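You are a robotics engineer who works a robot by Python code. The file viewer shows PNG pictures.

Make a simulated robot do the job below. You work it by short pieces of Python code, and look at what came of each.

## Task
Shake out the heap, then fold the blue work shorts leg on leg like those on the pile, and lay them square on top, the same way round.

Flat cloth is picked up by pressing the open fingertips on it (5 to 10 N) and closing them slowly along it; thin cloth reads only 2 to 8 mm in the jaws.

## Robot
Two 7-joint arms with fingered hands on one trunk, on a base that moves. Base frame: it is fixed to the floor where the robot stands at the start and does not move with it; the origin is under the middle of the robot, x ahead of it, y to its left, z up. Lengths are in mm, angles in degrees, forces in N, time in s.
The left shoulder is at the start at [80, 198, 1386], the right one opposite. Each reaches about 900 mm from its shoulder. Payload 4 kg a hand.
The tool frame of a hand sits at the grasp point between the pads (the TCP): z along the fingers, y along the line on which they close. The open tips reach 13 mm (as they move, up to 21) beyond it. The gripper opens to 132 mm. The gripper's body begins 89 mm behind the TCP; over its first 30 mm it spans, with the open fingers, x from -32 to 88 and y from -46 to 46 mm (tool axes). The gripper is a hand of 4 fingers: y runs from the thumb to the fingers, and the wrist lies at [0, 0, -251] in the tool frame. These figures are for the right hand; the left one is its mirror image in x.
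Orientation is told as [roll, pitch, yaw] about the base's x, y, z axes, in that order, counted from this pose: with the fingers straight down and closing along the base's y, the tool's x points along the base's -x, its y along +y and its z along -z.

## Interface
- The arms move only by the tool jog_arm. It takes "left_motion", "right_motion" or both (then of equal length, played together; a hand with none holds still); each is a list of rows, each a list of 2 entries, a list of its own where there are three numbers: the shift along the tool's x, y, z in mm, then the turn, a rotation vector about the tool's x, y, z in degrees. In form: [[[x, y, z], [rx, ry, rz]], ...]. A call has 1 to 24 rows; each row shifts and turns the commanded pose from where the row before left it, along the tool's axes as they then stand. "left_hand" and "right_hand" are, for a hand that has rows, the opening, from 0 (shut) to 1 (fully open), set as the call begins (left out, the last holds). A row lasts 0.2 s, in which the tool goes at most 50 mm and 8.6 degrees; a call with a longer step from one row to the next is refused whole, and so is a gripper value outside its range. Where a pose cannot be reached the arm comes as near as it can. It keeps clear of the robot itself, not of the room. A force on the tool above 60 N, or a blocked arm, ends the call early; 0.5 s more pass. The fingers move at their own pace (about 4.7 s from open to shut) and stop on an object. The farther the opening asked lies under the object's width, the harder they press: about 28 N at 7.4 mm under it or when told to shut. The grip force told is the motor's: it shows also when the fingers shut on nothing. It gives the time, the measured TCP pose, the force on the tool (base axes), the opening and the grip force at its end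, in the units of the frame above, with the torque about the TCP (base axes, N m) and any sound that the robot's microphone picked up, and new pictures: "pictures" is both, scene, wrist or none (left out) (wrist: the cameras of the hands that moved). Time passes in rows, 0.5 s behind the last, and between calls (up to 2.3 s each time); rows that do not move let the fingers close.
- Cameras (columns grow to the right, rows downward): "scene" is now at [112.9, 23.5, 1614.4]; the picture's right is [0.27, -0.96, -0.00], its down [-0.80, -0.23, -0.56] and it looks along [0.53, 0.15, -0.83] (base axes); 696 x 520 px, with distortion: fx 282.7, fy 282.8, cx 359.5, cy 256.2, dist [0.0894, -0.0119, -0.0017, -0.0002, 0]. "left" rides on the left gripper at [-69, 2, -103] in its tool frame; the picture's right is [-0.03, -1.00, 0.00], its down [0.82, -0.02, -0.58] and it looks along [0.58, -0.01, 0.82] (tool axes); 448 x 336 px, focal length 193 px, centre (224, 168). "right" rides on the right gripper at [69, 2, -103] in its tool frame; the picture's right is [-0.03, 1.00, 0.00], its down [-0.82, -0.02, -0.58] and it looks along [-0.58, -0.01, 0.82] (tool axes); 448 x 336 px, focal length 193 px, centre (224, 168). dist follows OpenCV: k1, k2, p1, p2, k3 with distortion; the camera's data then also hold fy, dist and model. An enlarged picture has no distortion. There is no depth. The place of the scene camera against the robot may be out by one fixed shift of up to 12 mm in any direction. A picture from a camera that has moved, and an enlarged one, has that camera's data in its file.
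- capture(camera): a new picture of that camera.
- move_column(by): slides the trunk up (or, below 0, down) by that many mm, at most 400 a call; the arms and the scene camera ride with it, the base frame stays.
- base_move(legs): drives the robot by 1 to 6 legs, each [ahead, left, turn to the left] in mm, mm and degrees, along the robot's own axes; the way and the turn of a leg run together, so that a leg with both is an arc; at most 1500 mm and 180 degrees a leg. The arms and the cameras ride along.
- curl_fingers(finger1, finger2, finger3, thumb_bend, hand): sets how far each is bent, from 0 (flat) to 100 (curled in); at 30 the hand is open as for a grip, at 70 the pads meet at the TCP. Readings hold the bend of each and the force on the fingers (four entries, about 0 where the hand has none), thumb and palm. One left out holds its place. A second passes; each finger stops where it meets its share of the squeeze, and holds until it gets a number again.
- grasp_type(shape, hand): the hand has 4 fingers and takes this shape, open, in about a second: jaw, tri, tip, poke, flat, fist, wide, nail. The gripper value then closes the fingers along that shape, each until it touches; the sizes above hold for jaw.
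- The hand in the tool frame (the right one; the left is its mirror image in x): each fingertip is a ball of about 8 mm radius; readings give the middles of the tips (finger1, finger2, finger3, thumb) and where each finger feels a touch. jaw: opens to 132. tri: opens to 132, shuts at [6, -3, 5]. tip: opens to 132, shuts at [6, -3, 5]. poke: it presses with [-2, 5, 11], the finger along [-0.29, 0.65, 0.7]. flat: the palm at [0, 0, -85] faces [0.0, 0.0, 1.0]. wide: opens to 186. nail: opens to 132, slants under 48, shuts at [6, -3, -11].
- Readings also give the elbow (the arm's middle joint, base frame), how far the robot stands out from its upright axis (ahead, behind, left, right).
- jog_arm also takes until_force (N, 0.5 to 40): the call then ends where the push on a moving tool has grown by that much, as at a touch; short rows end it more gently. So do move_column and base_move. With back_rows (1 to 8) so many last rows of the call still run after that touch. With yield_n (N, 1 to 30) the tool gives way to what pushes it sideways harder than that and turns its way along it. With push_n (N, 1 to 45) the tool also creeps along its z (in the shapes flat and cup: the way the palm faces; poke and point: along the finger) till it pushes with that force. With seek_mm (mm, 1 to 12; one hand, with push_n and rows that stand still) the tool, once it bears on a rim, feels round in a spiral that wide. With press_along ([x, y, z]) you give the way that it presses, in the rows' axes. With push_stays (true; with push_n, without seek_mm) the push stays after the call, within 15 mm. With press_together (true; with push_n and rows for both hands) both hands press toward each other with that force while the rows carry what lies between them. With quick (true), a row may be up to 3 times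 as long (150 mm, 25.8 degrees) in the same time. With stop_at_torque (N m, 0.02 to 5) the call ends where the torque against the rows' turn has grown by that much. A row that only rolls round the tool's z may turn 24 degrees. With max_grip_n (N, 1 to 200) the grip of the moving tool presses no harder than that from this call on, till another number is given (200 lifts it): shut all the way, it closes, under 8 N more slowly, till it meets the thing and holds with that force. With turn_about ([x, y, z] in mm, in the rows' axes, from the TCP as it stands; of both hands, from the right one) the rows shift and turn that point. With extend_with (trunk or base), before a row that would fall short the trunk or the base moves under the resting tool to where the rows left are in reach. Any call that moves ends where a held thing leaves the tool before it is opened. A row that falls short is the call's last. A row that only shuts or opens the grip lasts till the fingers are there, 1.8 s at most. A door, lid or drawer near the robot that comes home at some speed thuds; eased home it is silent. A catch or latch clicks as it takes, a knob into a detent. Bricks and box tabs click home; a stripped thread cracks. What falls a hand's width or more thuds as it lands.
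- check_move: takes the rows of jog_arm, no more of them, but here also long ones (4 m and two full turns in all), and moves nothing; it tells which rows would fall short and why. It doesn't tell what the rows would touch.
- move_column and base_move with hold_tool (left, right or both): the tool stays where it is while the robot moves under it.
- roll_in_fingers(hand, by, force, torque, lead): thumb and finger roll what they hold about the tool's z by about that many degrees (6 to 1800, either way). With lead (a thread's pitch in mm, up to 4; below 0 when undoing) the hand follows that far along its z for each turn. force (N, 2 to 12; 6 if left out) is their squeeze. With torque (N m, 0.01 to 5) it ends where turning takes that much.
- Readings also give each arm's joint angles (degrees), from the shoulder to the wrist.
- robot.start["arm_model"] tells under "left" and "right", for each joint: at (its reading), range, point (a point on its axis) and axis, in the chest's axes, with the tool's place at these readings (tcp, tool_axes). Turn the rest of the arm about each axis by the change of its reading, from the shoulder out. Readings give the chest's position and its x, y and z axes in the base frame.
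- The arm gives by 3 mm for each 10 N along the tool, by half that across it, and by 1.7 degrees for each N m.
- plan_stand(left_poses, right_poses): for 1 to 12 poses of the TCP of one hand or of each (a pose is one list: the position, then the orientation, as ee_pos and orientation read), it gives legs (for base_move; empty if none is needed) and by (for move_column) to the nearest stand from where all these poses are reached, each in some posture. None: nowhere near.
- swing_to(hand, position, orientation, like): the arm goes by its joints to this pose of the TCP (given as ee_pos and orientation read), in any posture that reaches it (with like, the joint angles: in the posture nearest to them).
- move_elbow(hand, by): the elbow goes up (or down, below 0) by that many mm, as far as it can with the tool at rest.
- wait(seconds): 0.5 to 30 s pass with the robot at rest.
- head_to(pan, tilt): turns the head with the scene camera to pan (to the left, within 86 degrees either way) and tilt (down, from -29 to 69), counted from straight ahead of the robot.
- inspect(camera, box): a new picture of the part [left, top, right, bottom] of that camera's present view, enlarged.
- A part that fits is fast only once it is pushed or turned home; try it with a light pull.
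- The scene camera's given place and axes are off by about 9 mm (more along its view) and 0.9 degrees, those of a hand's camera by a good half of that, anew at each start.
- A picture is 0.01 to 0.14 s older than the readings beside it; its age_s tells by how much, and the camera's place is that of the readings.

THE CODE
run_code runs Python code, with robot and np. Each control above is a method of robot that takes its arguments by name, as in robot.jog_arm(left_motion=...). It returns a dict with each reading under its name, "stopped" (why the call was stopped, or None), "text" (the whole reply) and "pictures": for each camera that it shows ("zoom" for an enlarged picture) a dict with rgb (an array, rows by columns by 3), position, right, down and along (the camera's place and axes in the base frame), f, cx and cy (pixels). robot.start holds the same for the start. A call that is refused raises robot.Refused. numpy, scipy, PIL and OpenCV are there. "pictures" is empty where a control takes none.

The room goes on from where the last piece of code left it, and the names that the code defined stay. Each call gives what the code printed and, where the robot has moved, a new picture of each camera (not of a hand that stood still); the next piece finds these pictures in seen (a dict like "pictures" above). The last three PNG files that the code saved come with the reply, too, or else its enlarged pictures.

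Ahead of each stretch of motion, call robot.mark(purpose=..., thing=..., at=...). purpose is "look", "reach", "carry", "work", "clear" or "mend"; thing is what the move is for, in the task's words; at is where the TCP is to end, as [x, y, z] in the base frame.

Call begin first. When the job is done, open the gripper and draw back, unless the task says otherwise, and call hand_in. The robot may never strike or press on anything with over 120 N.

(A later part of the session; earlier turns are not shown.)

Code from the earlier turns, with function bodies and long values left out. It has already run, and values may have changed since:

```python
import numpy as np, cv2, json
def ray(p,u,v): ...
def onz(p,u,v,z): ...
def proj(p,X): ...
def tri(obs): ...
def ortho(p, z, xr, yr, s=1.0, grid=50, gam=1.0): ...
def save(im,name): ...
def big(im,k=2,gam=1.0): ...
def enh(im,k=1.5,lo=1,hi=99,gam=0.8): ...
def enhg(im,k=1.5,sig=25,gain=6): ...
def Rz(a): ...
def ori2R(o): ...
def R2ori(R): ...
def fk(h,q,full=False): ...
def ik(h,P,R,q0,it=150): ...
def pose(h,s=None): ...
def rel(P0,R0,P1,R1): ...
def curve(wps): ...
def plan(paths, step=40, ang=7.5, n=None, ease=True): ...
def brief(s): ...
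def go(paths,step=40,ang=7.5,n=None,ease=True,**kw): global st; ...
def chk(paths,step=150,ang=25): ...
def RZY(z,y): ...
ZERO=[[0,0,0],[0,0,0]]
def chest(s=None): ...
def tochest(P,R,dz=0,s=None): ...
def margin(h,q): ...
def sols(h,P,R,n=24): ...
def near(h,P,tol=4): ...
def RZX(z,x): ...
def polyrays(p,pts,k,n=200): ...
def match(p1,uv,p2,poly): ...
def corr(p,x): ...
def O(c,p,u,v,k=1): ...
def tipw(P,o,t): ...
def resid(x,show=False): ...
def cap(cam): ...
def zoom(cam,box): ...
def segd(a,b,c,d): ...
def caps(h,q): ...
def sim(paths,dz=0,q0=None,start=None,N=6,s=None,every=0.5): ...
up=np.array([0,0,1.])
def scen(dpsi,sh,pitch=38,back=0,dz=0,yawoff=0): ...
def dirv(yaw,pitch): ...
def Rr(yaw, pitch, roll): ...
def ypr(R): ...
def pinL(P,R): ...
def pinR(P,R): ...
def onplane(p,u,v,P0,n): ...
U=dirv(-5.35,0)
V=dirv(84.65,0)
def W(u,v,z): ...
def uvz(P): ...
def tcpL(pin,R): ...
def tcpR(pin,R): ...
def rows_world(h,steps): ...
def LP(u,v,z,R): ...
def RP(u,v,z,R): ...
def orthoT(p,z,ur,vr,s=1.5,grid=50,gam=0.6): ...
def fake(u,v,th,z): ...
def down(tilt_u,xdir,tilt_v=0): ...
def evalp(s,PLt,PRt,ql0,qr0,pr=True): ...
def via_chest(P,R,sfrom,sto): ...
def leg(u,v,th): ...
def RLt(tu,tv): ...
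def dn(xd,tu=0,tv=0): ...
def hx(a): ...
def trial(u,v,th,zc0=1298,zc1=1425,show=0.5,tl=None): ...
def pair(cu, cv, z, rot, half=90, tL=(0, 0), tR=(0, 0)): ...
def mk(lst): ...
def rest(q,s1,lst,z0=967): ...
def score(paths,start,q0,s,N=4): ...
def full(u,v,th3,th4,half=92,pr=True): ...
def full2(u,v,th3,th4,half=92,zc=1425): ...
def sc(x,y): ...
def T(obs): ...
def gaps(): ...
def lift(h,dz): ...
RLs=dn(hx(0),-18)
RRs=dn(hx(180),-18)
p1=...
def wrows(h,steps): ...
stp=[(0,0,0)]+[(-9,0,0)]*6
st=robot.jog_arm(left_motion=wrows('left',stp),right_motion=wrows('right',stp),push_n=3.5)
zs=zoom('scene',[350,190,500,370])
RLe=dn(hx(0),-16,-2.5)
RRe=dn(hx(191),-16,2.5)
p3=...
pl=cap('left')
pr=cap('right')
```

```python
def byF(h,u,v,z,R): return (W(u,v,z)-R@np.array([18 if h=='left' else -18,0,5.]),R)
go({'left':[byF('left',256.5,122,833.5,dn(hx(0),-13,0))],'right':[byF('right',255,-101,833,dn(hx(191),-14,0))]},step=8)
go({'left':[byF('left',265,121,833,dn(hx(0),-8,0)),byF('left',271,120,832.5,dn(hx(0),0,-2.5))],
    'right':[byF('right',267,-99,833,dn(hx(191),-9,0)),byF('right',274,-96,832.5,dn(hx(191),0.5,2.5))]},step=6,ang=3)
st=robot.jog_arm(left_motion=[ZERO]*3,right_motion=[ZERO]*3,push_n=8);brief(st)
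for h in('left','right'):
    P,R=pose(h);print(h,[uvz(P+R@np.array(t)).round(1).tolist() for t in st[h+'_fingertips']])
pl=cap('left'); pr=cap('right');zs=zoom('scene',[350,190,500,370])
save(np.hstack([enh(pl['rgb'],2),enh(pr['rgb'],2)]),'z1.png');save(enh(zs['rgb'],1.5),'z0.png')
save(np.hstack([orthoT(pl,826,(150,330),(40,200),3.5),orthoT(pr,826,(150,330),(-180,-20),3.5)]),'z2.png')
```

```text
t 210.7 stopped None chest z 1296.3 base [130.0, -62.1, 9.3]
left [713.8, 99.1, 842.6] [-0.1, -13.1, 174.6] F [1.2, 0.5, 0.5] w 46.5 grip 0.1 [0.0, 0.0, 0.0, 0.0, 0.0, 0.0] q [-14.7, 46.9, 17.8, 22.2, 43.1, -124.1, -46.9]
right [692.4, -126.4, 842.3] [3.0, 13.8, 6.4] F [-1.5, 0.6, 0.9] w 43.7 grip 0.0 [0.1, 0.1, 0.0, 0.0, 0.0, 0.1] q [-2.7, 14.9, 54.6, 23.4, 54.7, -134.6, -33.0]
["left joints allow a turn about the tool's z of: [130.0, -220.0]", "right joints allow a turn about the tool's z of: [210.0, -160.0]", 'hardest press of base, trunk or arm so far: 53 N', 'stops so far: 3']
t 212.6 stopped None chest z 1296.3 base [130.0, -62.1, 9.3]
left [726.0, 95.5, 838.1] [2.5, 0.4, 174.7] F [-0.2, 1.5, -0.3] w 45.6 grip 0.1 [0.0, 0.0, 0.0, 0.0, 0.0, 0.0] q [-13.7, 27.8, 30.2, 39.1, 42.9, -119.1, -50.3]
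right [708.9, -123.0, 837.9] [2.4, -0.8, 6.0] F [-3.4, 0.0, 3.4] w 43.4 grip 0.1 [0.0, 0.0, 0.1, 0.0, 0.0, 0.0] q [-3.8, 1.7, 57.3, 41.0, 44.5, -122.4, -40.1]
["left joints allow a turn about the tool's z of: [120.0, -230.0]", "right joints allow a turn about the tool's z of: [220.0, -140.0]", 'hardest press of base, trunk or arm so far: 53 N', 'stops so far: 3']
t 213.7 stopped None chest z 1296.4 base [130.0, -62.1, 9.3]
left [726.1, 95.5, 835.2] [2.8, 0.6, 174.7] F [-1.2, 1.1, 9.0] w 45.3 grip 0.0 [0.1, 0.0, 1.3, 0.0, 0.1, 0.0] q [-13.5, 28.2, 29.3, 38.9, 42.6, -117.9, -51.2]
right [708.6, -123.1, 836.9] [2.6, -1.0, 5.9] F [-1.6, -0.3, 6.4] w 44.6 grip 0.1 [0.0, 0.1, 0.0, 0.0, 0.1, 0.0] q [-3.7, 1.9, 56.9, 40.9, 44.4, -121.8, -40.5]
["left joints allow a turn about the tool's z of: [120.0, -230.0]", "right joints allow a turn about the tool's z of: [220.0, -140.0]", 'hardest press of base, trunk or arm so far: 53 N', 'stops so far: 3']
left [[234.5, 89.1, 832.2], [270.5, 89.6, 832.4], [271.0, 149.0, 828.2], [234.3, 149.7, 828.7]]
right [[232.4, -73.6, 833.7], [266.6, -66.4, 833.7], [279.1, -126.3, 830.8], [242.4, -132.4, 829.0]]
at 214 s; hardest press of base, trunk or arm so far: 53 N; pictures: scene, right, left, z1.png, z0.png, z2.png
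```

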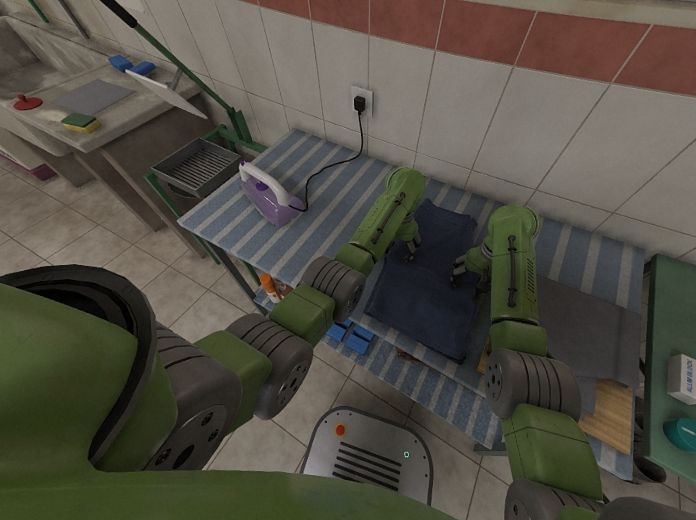

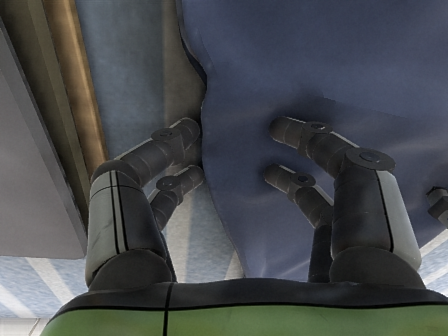

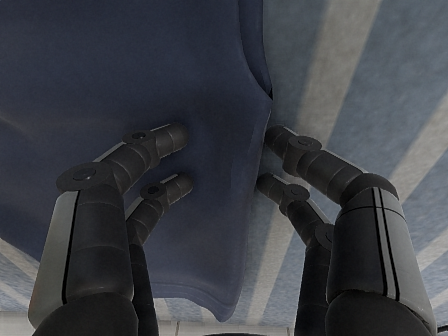

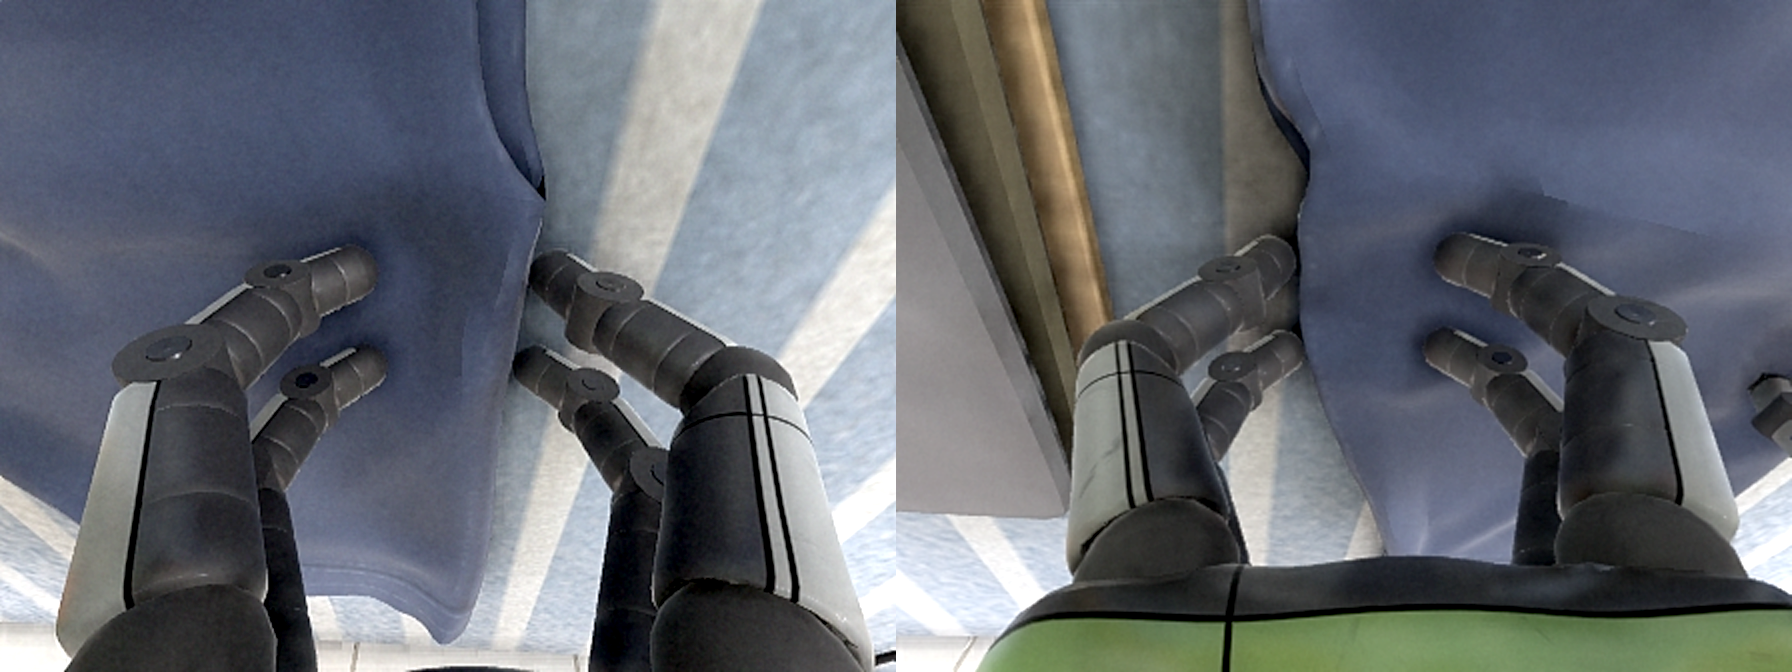

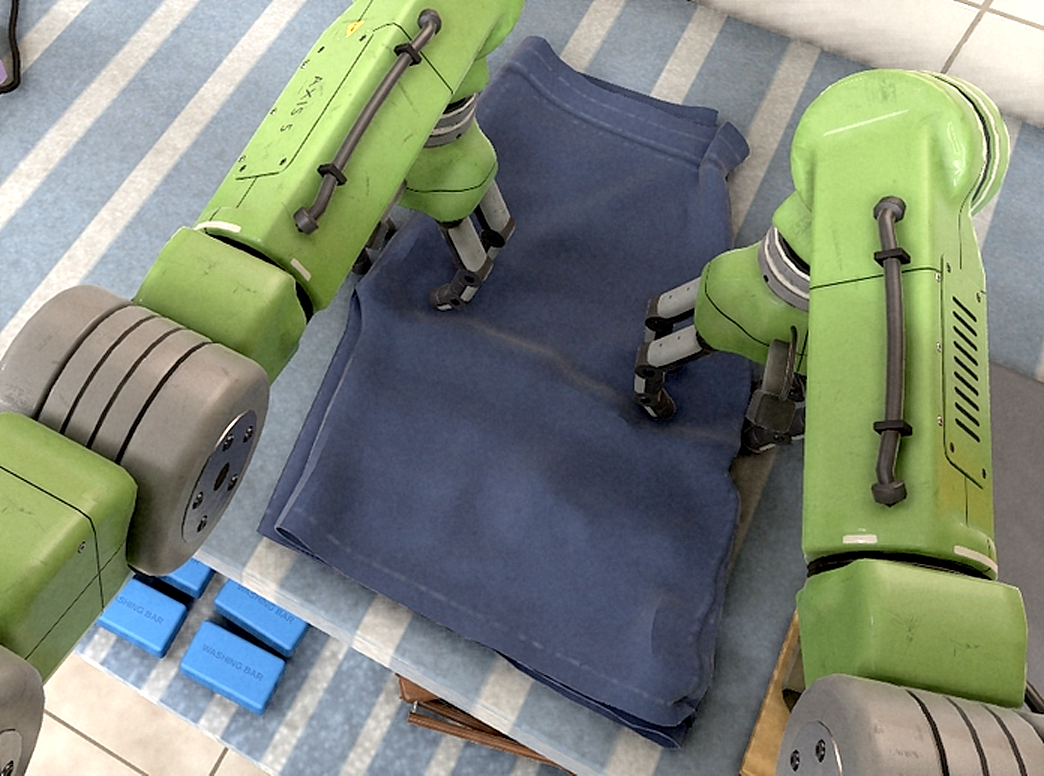

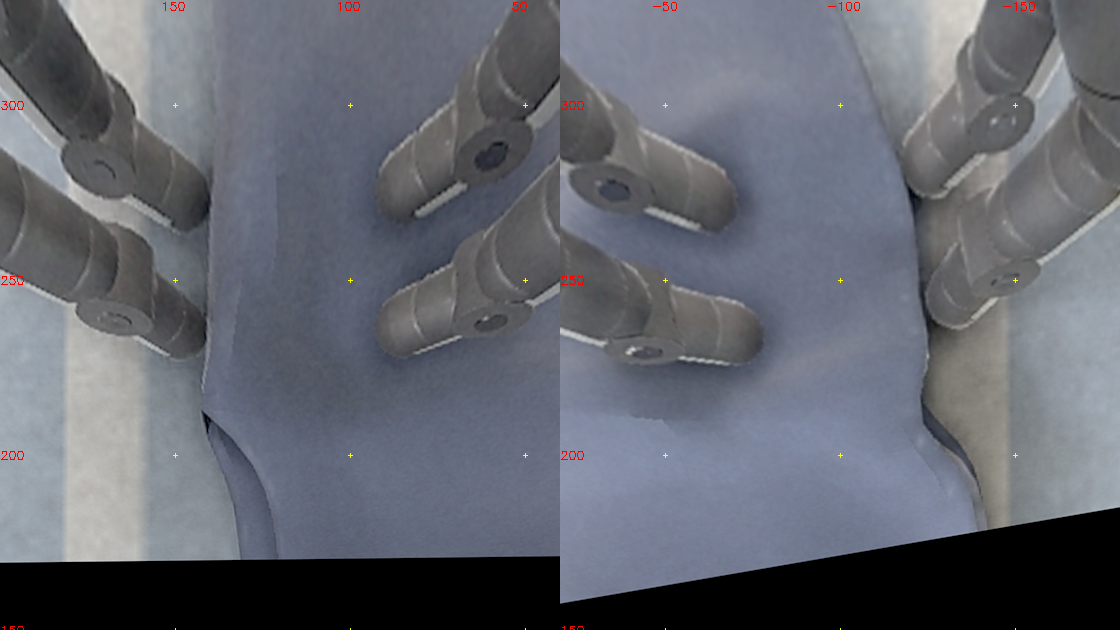

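```python
robot.mark(purpose='reach',thing='blue work shorts (both edges at the line of the cross fold)',at=pose('right')[0].round().tolist())
st=robot.jog_arm(left_motion=[ZERO]*6,right_motion=[ZERO]*6,left_hand=0,right_hand=0,push_n=8);brief(st);gaps()
pl=cap('left'); pr=cap('right');zs=zoom('scene',[350,190,500,370])
save(np.hstack([enh(pl['rgb'],2),enh(pr['rgb'],2)]),'z1.png');save(enh(zs['rgb'],1.5),'z0.png')
zr=zoom('right',[150,50,320,220]);zl=zoom('left',[150,50,320,220]);save(np.hstack([enh(zl['rgb'],1.5),enh(zr['rgb'],1.5)]),'z2.png')
```

```text
t 217.8 stopped None chest z 1296.3 base [130.0, -62.1, 9.3]
left [726.4, 93.2, 834.2] [3.1, 0.9, 174.5] F [-3.2, -3.8, 8.2] w 13.0 grip 27.5 [0.1, 0.1, 0.0, 0.0, 0.0, 0.0] q [-13.6, 28.1, 29.2, 39.0, 42.6, -117.4, -51.6]
right [709.2, -121.4, 835.9] [2.8, -1.2, 6.0] F [-1.8, 4.2, 6.5] w 0.6 grip 27.6 [0.0, 0.0, 0.0, 0.0, 0.0, 0.1] q [-3.8, 2.1, 56.6, 40.9, 44.3, -121.4, -40.7]
["left joints allow a turn about the tool's z of: [120.0, -230.0]", "right joints allow a turn about the tool's z of: [220.0, -140.0]", 'hardest press of base, trunk or arm so far: 53 N', 'stops so far: 3']
left [[-18.2, 14.6, 0.7], [18.2, 22.4, 3.4], [17.5, 6.0, 0.8], [-18.1, -0.9, -0.3]] 15.5 16.6 [253.  117.3 834.2]
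right [[17.9, 19.0, 3.0], [-18.1, 18.2, 4.5], [-18.5, 2.1, 2.9], [19.1, 3.4, 2.9]] 15.6 16.2 [255.8 -98.  835.9]
at 218 s; hardest press of base, trunk or arm so far: 53 N; pictures: scene, right, left, z1.png, z0.png, z2.png
```

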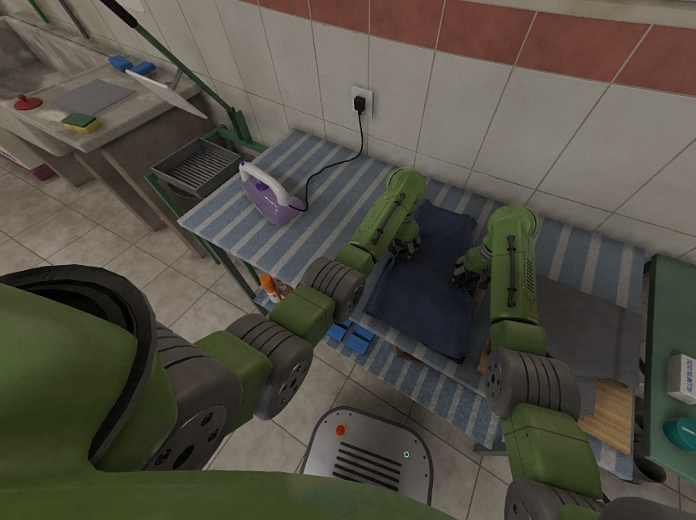

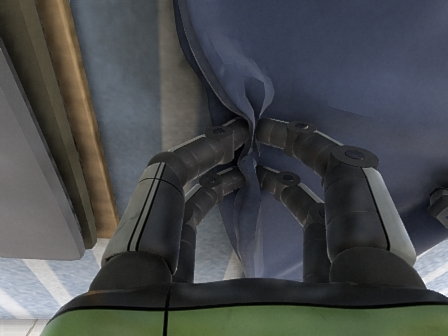

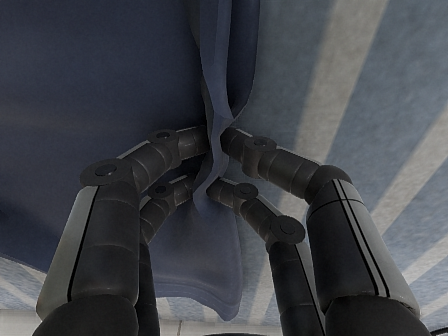

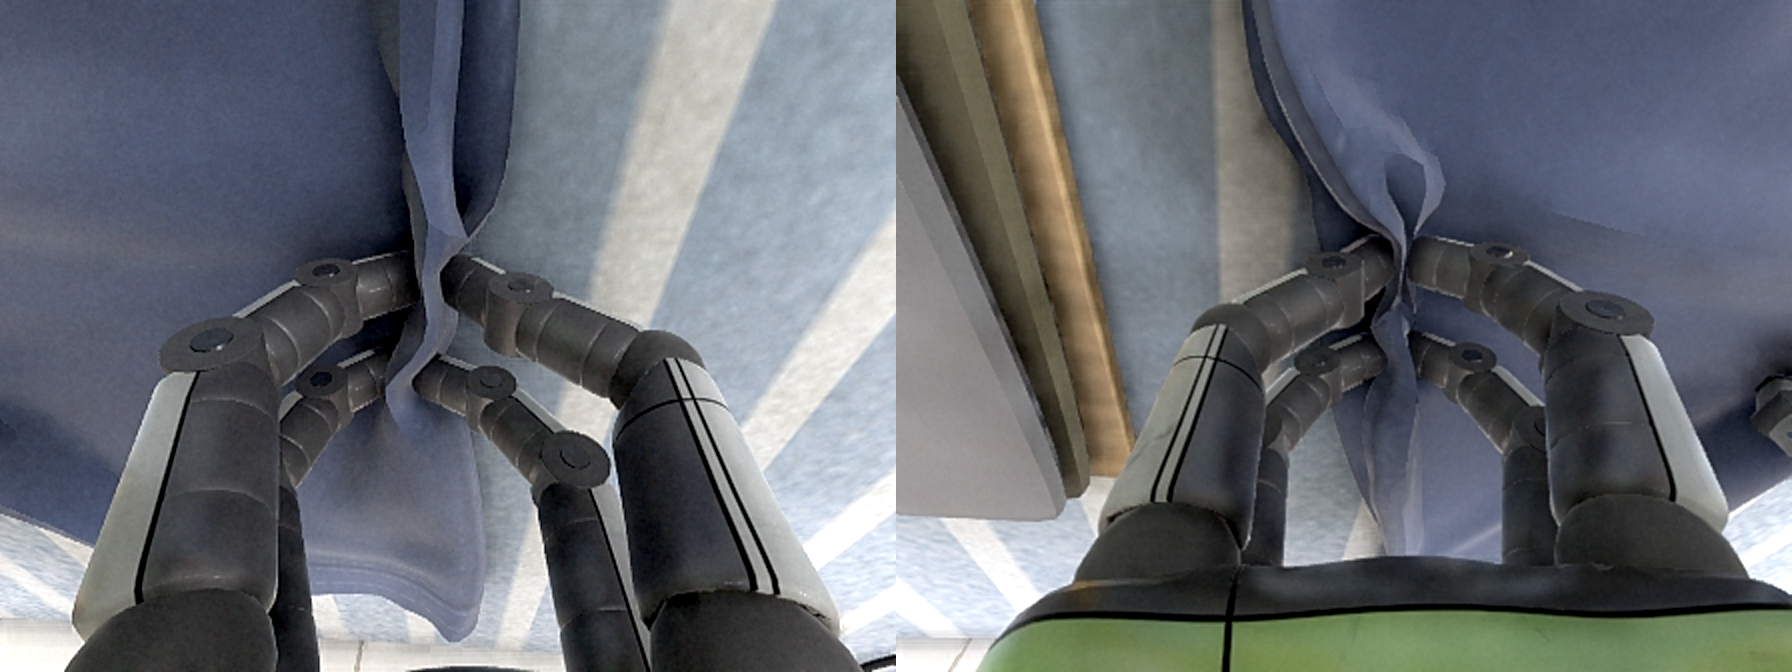

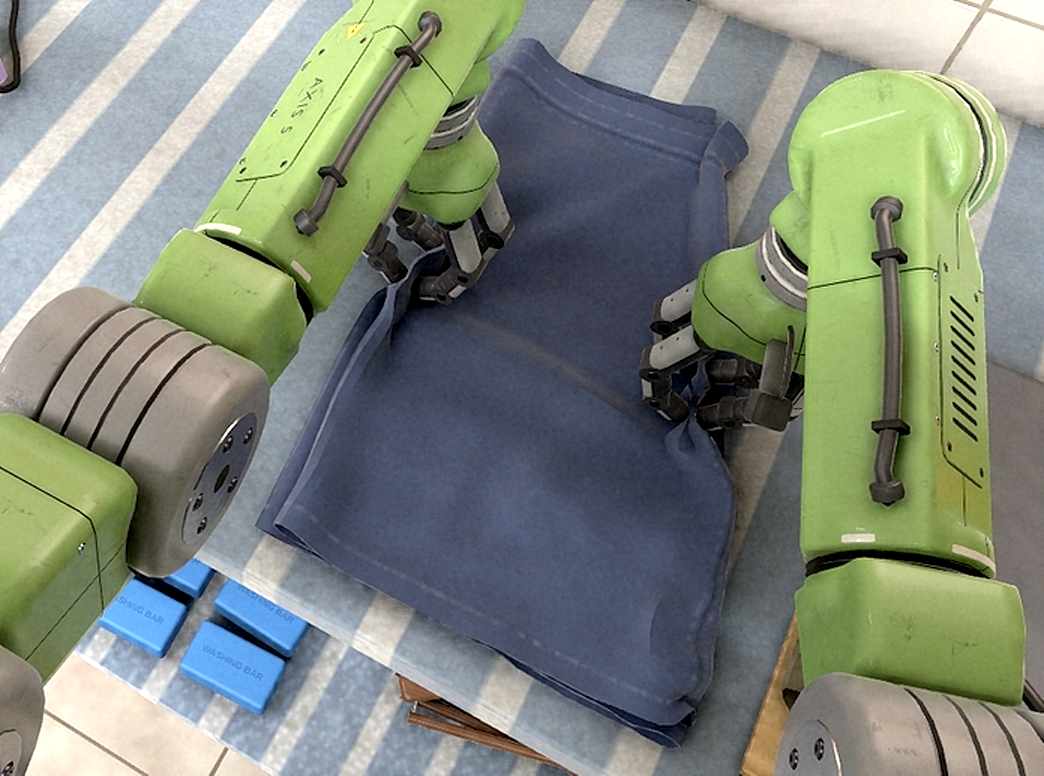

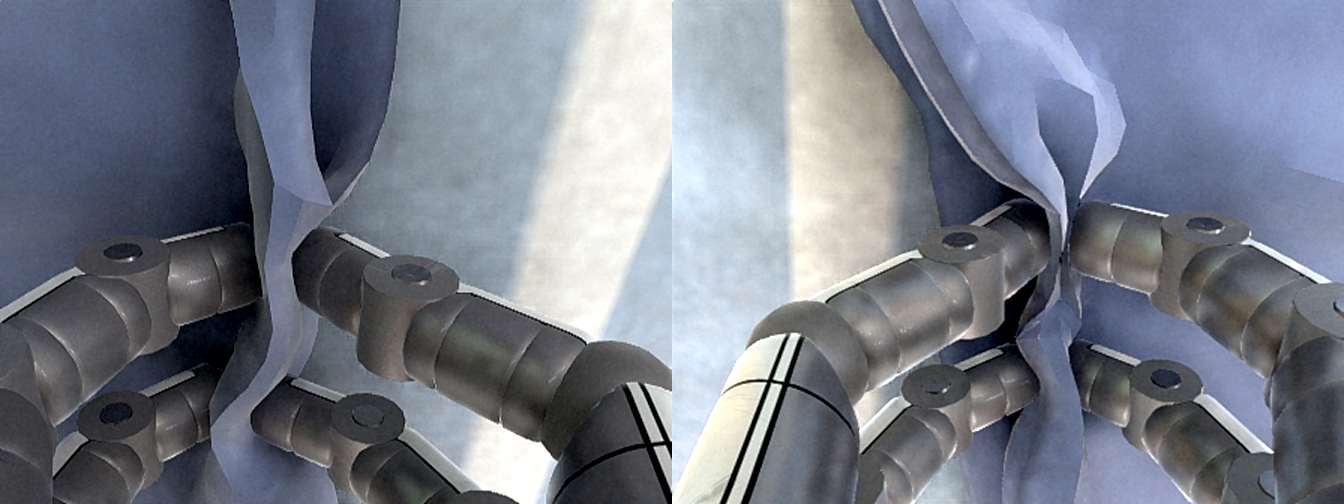

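```python
o_a=orthoT(pr,824,(150,330),(-180,-20),3.5)
robot.mark(purpose='carry',thing='blue work shorts',at=(pose('right')[0]+up*30).round().tolist())
go({'left':[lift('left',30)],'right':[lift('right',30)]},step=8);gaps()
pl=cap('left'); pr=cap('right');zs=zoom('scene',[350,190,500,370])
save(np.hstack([enh(pl['rgb'],2),enh(pr['rgb'],2)]),'z1.png');save(enh(zs['rgb'],1.5),'z0.png')
zr=zoom('right',[150,50,320,220]);save(np.hstack([cv2.resize(o_a,(448,504)),enh(zr['rgb'],1.5)]),'z2.png')
```

```text
t 219.3 stopped None chest z 1296.2 base [130.1, -62.1, 9.3]
left [726.8, 94.2, 857.9] [2.6, 0.4, 174.8] F [-1.3, -2.8, -0.5] w 12.4 grip 28.2 [0.0, 0.0, 0.0, 0.0, 0.0, 0.0] q [-13.8, 26.9, 33.8, 39.0, 45.3, -123.0, -47.8]
right [709.2, -121.7, 861.6] [2.4, -0.8, 5.8] F [0.5, 3.2, -1.8] w 0.6 grip 27.8 [0.0, 0.1, 0.0, 0.0, 0.0, 0.0] q [-4.0, 1.0, 61.6, 40.1, 47.1, -126.6, -37.1]
["left joints allow a turn about the tool's z of: [130.0, -230.0]", "right joints allow a turn about the tool's z of: [220.0, -150.0]", 'hardest press of base, trunk or arm so far: 53 N', 'stops so far: 3']
left [[-18.2, 14.6, 0.7], [18.0, 23.1, 3.8], [18.2, 6.2, 0.9], [-18.1, -0.9, -0.3]] 15.5 17.1 [253.3 118.3 857.9]
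right [[17.9, 19.0, 3.0], [-18.1, 18.2, 4.5], [-18.0, 2.8, 2.0], [19.1, 3.4, 2.9]] 15.6 15.6 [255.9 -98.3 861.6]
at 219 s; hardest press of base, trunk or arm so far: 53 N; pictures: scene, right, left, z1.png, z0.png, z2.png
```

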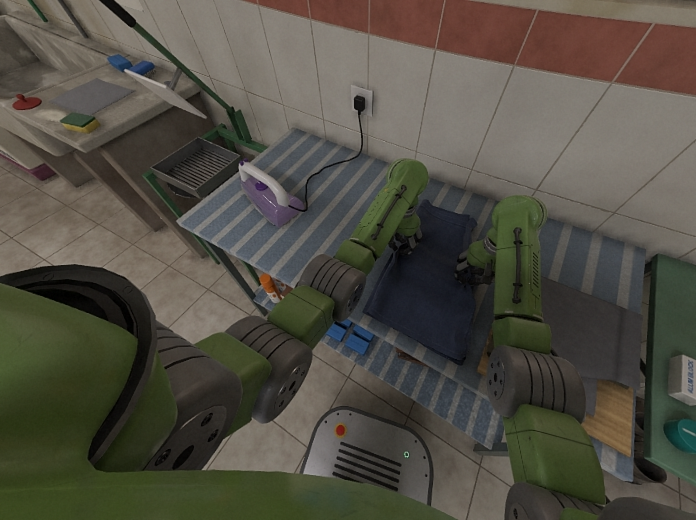

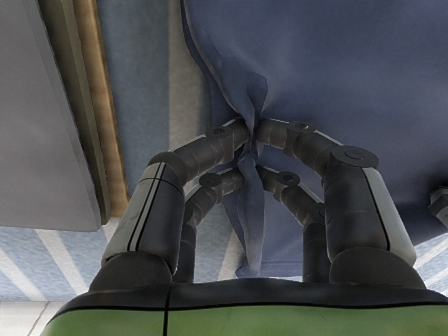

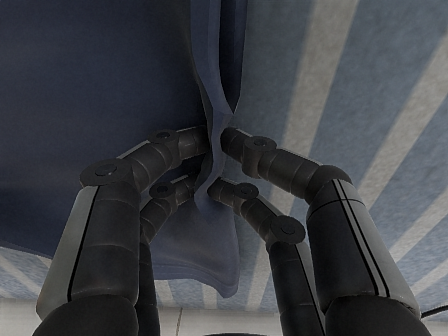

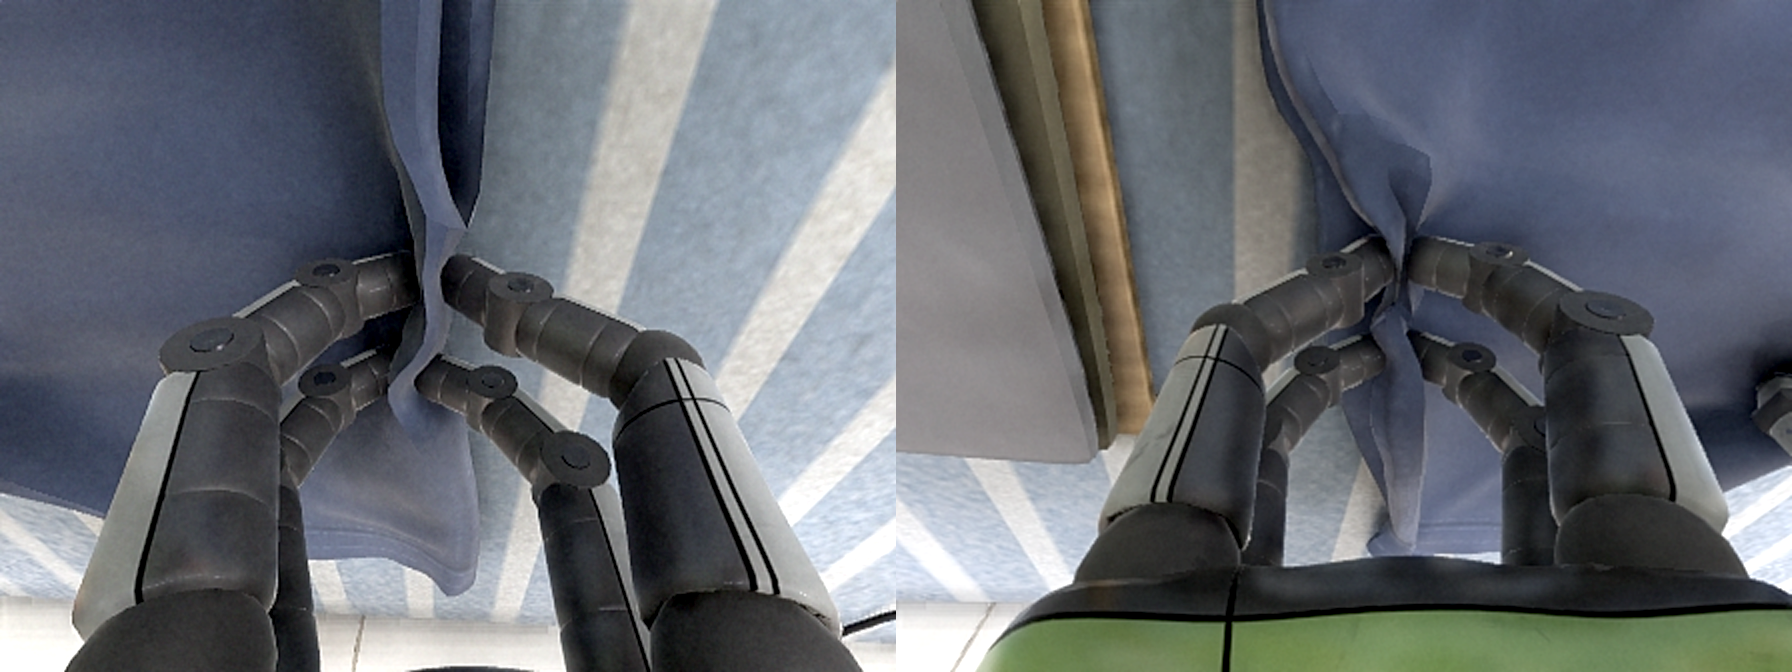

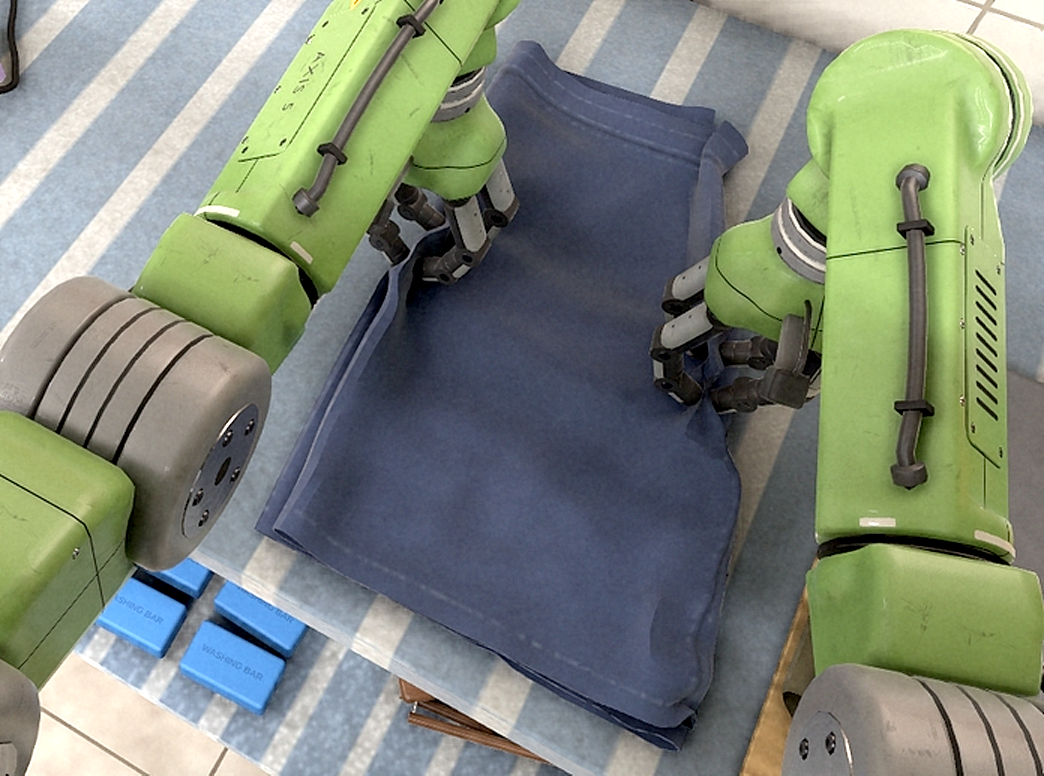

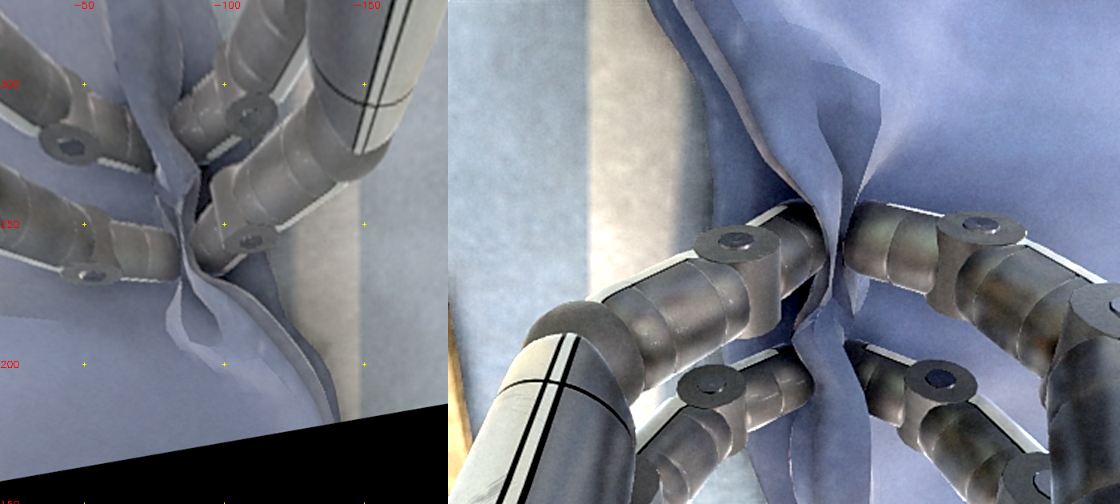

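```python
zs2=zoom('scene',[445,255,495,325]);save(enh(zs2['rgb'],1.5),'z0.png')
zr2=zoom('right',[160,0,260,130]);zr3=zoom('right',[190,170,270,290])
save(np.hstack([enh(zr2['rgb'],1.5),enh(zr3['rgb'],1.5)]),'z1.png')
save(np.hstack([orthoT(pr,824,(120,400),(-180,-20),2.5),orthoT(pr,845,(120,400),(-180,-20),2.5),orthoT(zs2,824,(120,400),(-180,-20),2.5),orthoT(zs2,845,(120,400),(-180,-20),2.5)]),'z2.png')
```

```text
at 219 s; hardest press of base, trunk or arm so far: 53 N; pictures: z0.png, z1.png, z2.png
```

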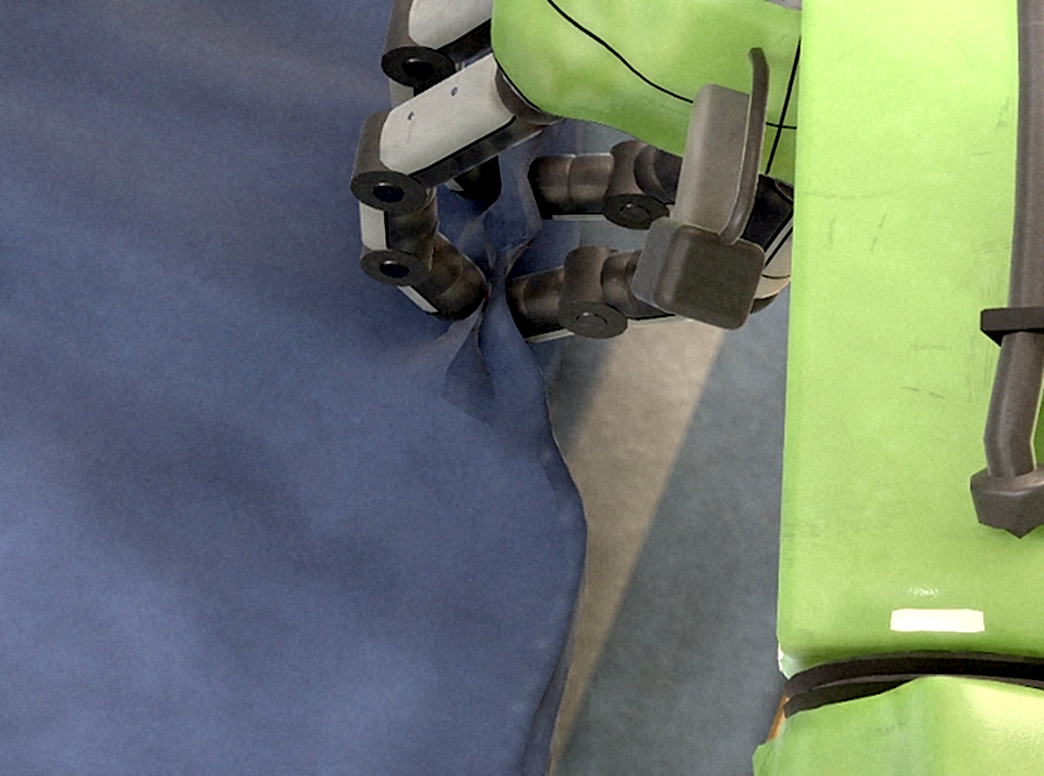

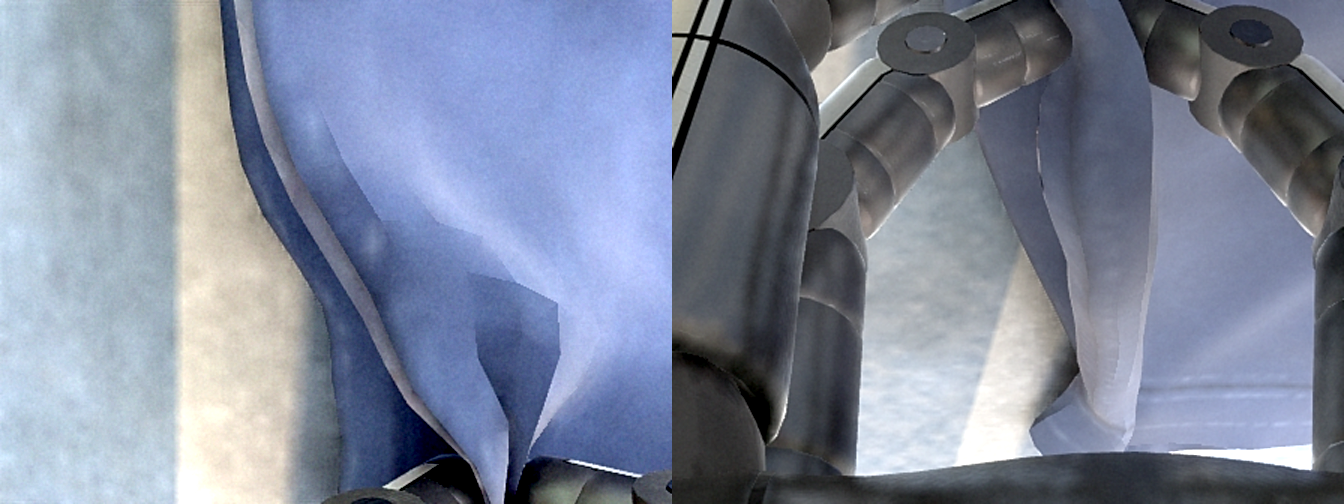

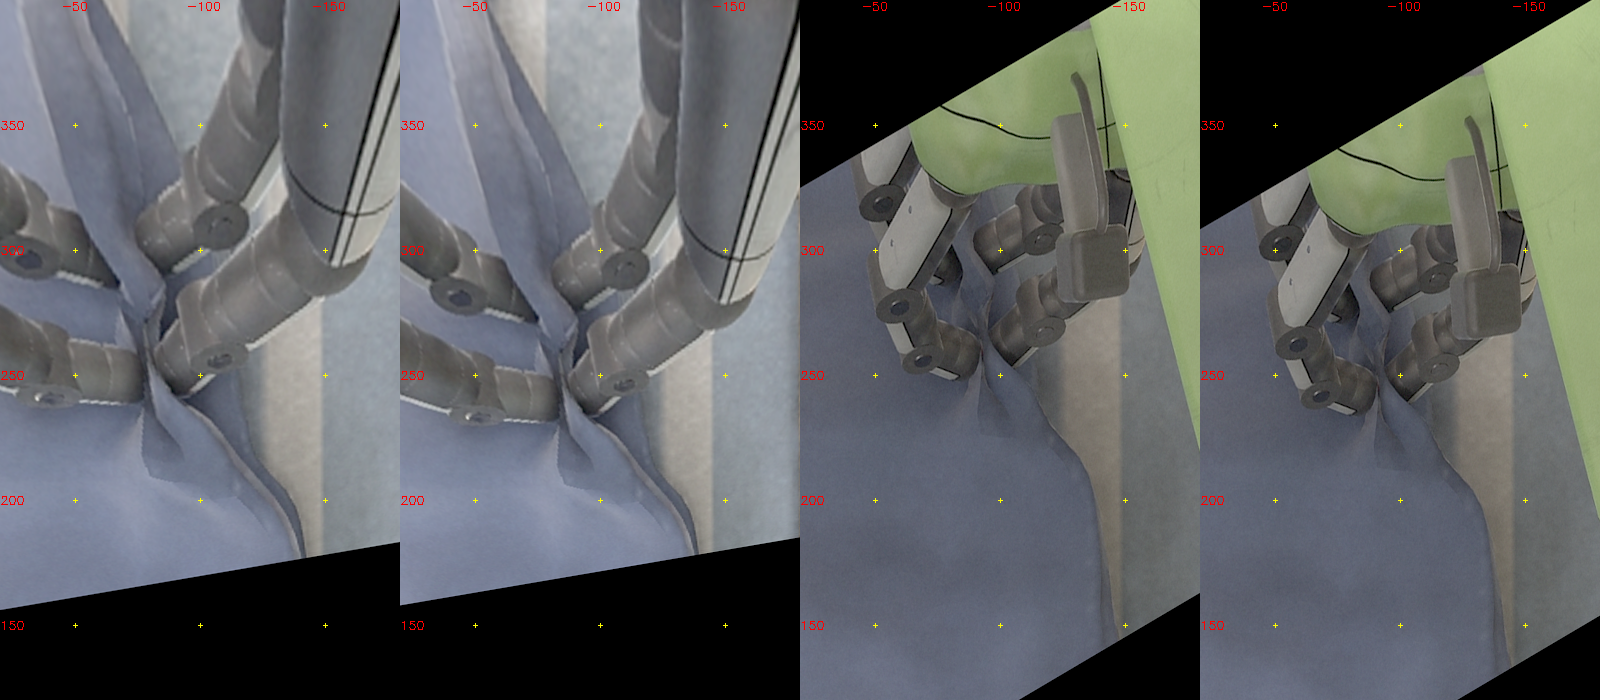

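```python
print(st['right_bend'])
robot.mark(purpose='mend',thing='blue work shorts (take the lower leg into the pinch too)',at=W(256,-88,836).round().tolist())
st=robot.curl_fingers(hand='right',thumb_bend=53.5);brief(st);gaps();print(st['right_bend'])
pr=cap('right');save(enh(pr['rgb'],2),'z1.png')
zs2=zoom('scene',[445,255,495,325]);save(enh(zs2['rgb'],1.5),'z0.png')
```

```text
[64.0, 65.0, 74.0, 70.0]
t 220.5 stopped None chest z 1296.2 base [130.0, -62.1, 9.3]
left [726.4, 94.8, 858.9] [2.6, 0.4, 174.7] F [0.5, -2.1, -0.2] w 10.8 grip 28.4 [0.0, 0.0, 0.1, 0.0, 0.0, 0.0] q [-13.7, 26.8, 34.0, 39.0, 45.4, -123.2, -47.7]
right [709.2, -122.3, 861.8] [2.3, -0.7, 5.9] F [0.2, 2.8, -1.5] w 13.9 grip 0.1 [0.0, 0.1, 0.0, 0.1, 0.0, 0.0] q [-3.9, 1.0, 61.5, 40.1, 47.1, -126.7, -37.2]
['hardest press of base, trunk or arm so far: 53 N', 'stops so far: 3']
left [[-18.2, 14.2, 2.2], [17.4, 22.1, 3.8], [18.2, 6.2, 0.9], [-18.0, -2.9, 1.2]] 17.1 16.2 [252.8 118.9 858.9]
right [[17.7, -19.0, -18.2], [-18.1, 18.2, 4.5], [-18.0, 2.8, 2.0], [18.9, -35.9, 5.8]] 29.4 15.6 [255.9 -98.9 861.8]
[87.0, 65.0, 74.0, 53.0]
at 221 s; hardest press of base, trunk or arm so far: 53 N; pictures: scene, right, z1.png, z0.png
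```

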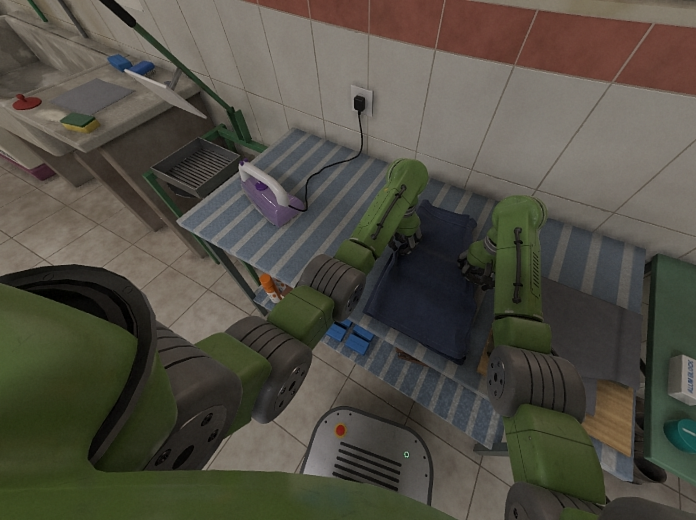

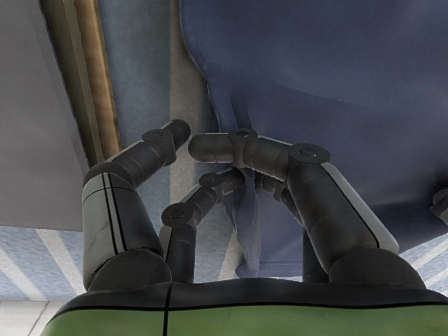

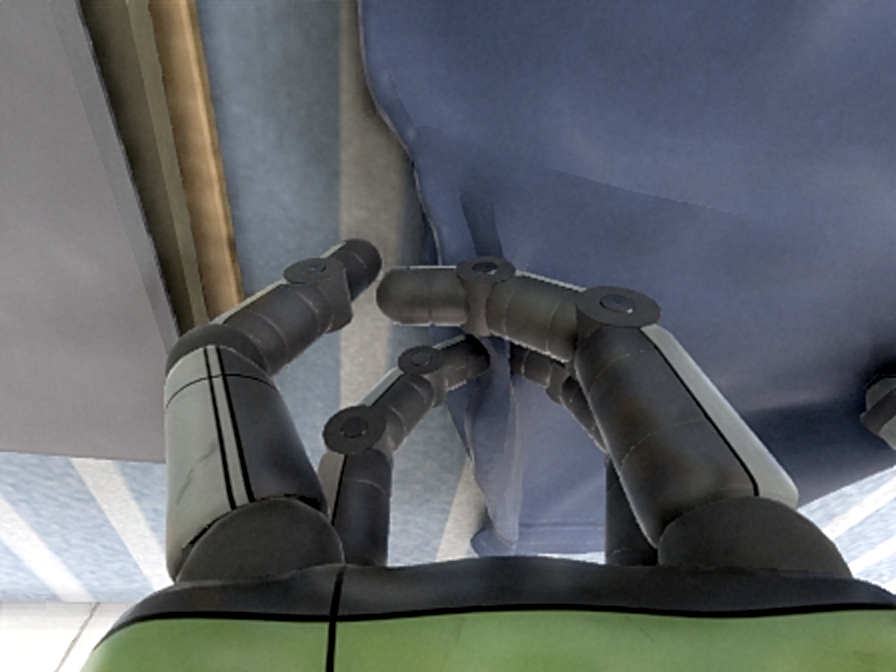

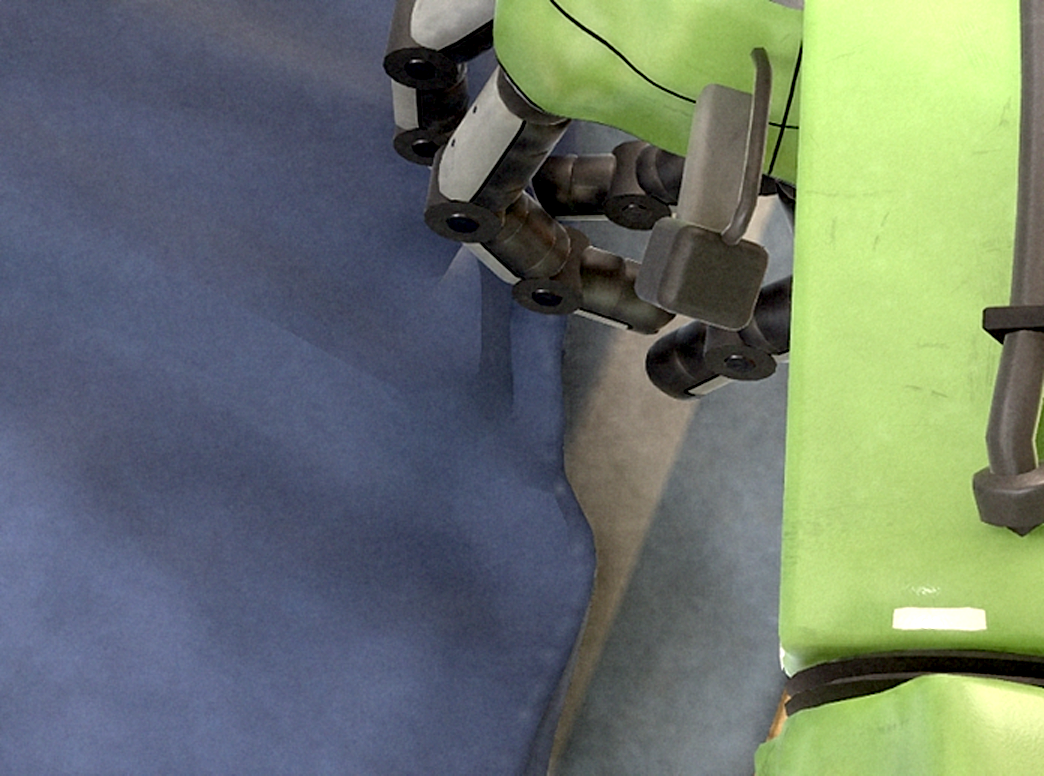

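```python
st=robot.curl_fingers(hand='right',finger1=63);gaps();print(st['right_bend'])
RRt=dn(hx(191),4,2)
go({'right':[(W(257,-84,853),RRt),(W(257,-82,841),RRt)]},step=8,ang=3);gaps()
P,R=pose('right');print([uvz(P+R@np.array(t)).round(1).tolist() for t in st['right_fingertips']])
pr=cap('right');save(enh(pr['rgb'],2),'z1.png')
zs2=zoom('scene',[440,255,490,325]);save(enh(zs2['rgb'],1.5),'z0.png')
save(np.hstack([orthoT(pr,824,(170,330),(-170,-30),4),orthoT(zs2,824,(170,330),(-170,-30),4)]),'z2.png')
```

```text
left [[-18.2, 14.2, 2.2], [17.6, 23.0, 4.1], [18.2, 6.2, 0.9], [-18.0, -2.9, 1.2]] 17.1 17.1 [252.8 119.  858.9]
right [[18.2, 12.6, 2.7], [-18.1, 18.2, 4.5], [-18.0, 2.8, 2.0], [18.9, -35.9, 5.8]] 48.6 15.6 [255.9 -98.9 861.8]
[68.0, 65.0, 74.0, 53.0]
t 222.8 stopped None chest z 1296.3 base [130.0, -62.1, 9.3]
left [726.4, 95.1, 858.9] [2.5, 0.4, 174.8] F [0.5, -0.4, -0.2] w 10.8 grip 28.2 [0.0, 0.1, 0.0, 0.0, 0.0, 0.0] q [-13.7, 26.8, 34.0, 39.0, 45.3, -123.2, -47.8]
right [711.9, -106.4, 841.1] [0.9, -4.3, 5.6] F [0.0, -0.3, 2.3] w 40.6 grip 0.1 [0.0, 0.0, 0.0, 0.0, 0.1, 0.0] q [-6.8, -0.3, 58.0, 43.6, 40.6, -119.3, -38.9]
["right joints allow a turn about the tool's z of: [220.0, -140.0]", 'hardest press of base, trunk or arm so far: 53 N', 'stops so far: 3']
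left [[-18.2, 14.2, 2.2], [17.7, 21.7, 3.8], [18.2, 6.2, 0.9], [-18.0, -2.9, 1.2]] 17.1 15.8 [252.8 119.2 858.9]
right [[18.1, 19.0, 5.6], [-18.1, 18.2, 4.5], [-18.0, 2.8, 2.0], [18.9, -35.9, 5.8]] 54.9 15.6 [257.1 -82.8 841.1]
[[236.2, -67.4, 834.5], [271.7, -61.4, 838.3], [274.4, -76.6, 840.5], [245.9, -121.4, 833.3]]
at 223 s; hardest press of base, trunk or arm so far: 53 N; pictures: scene, right, z1.png, z0.png, z2.png
```

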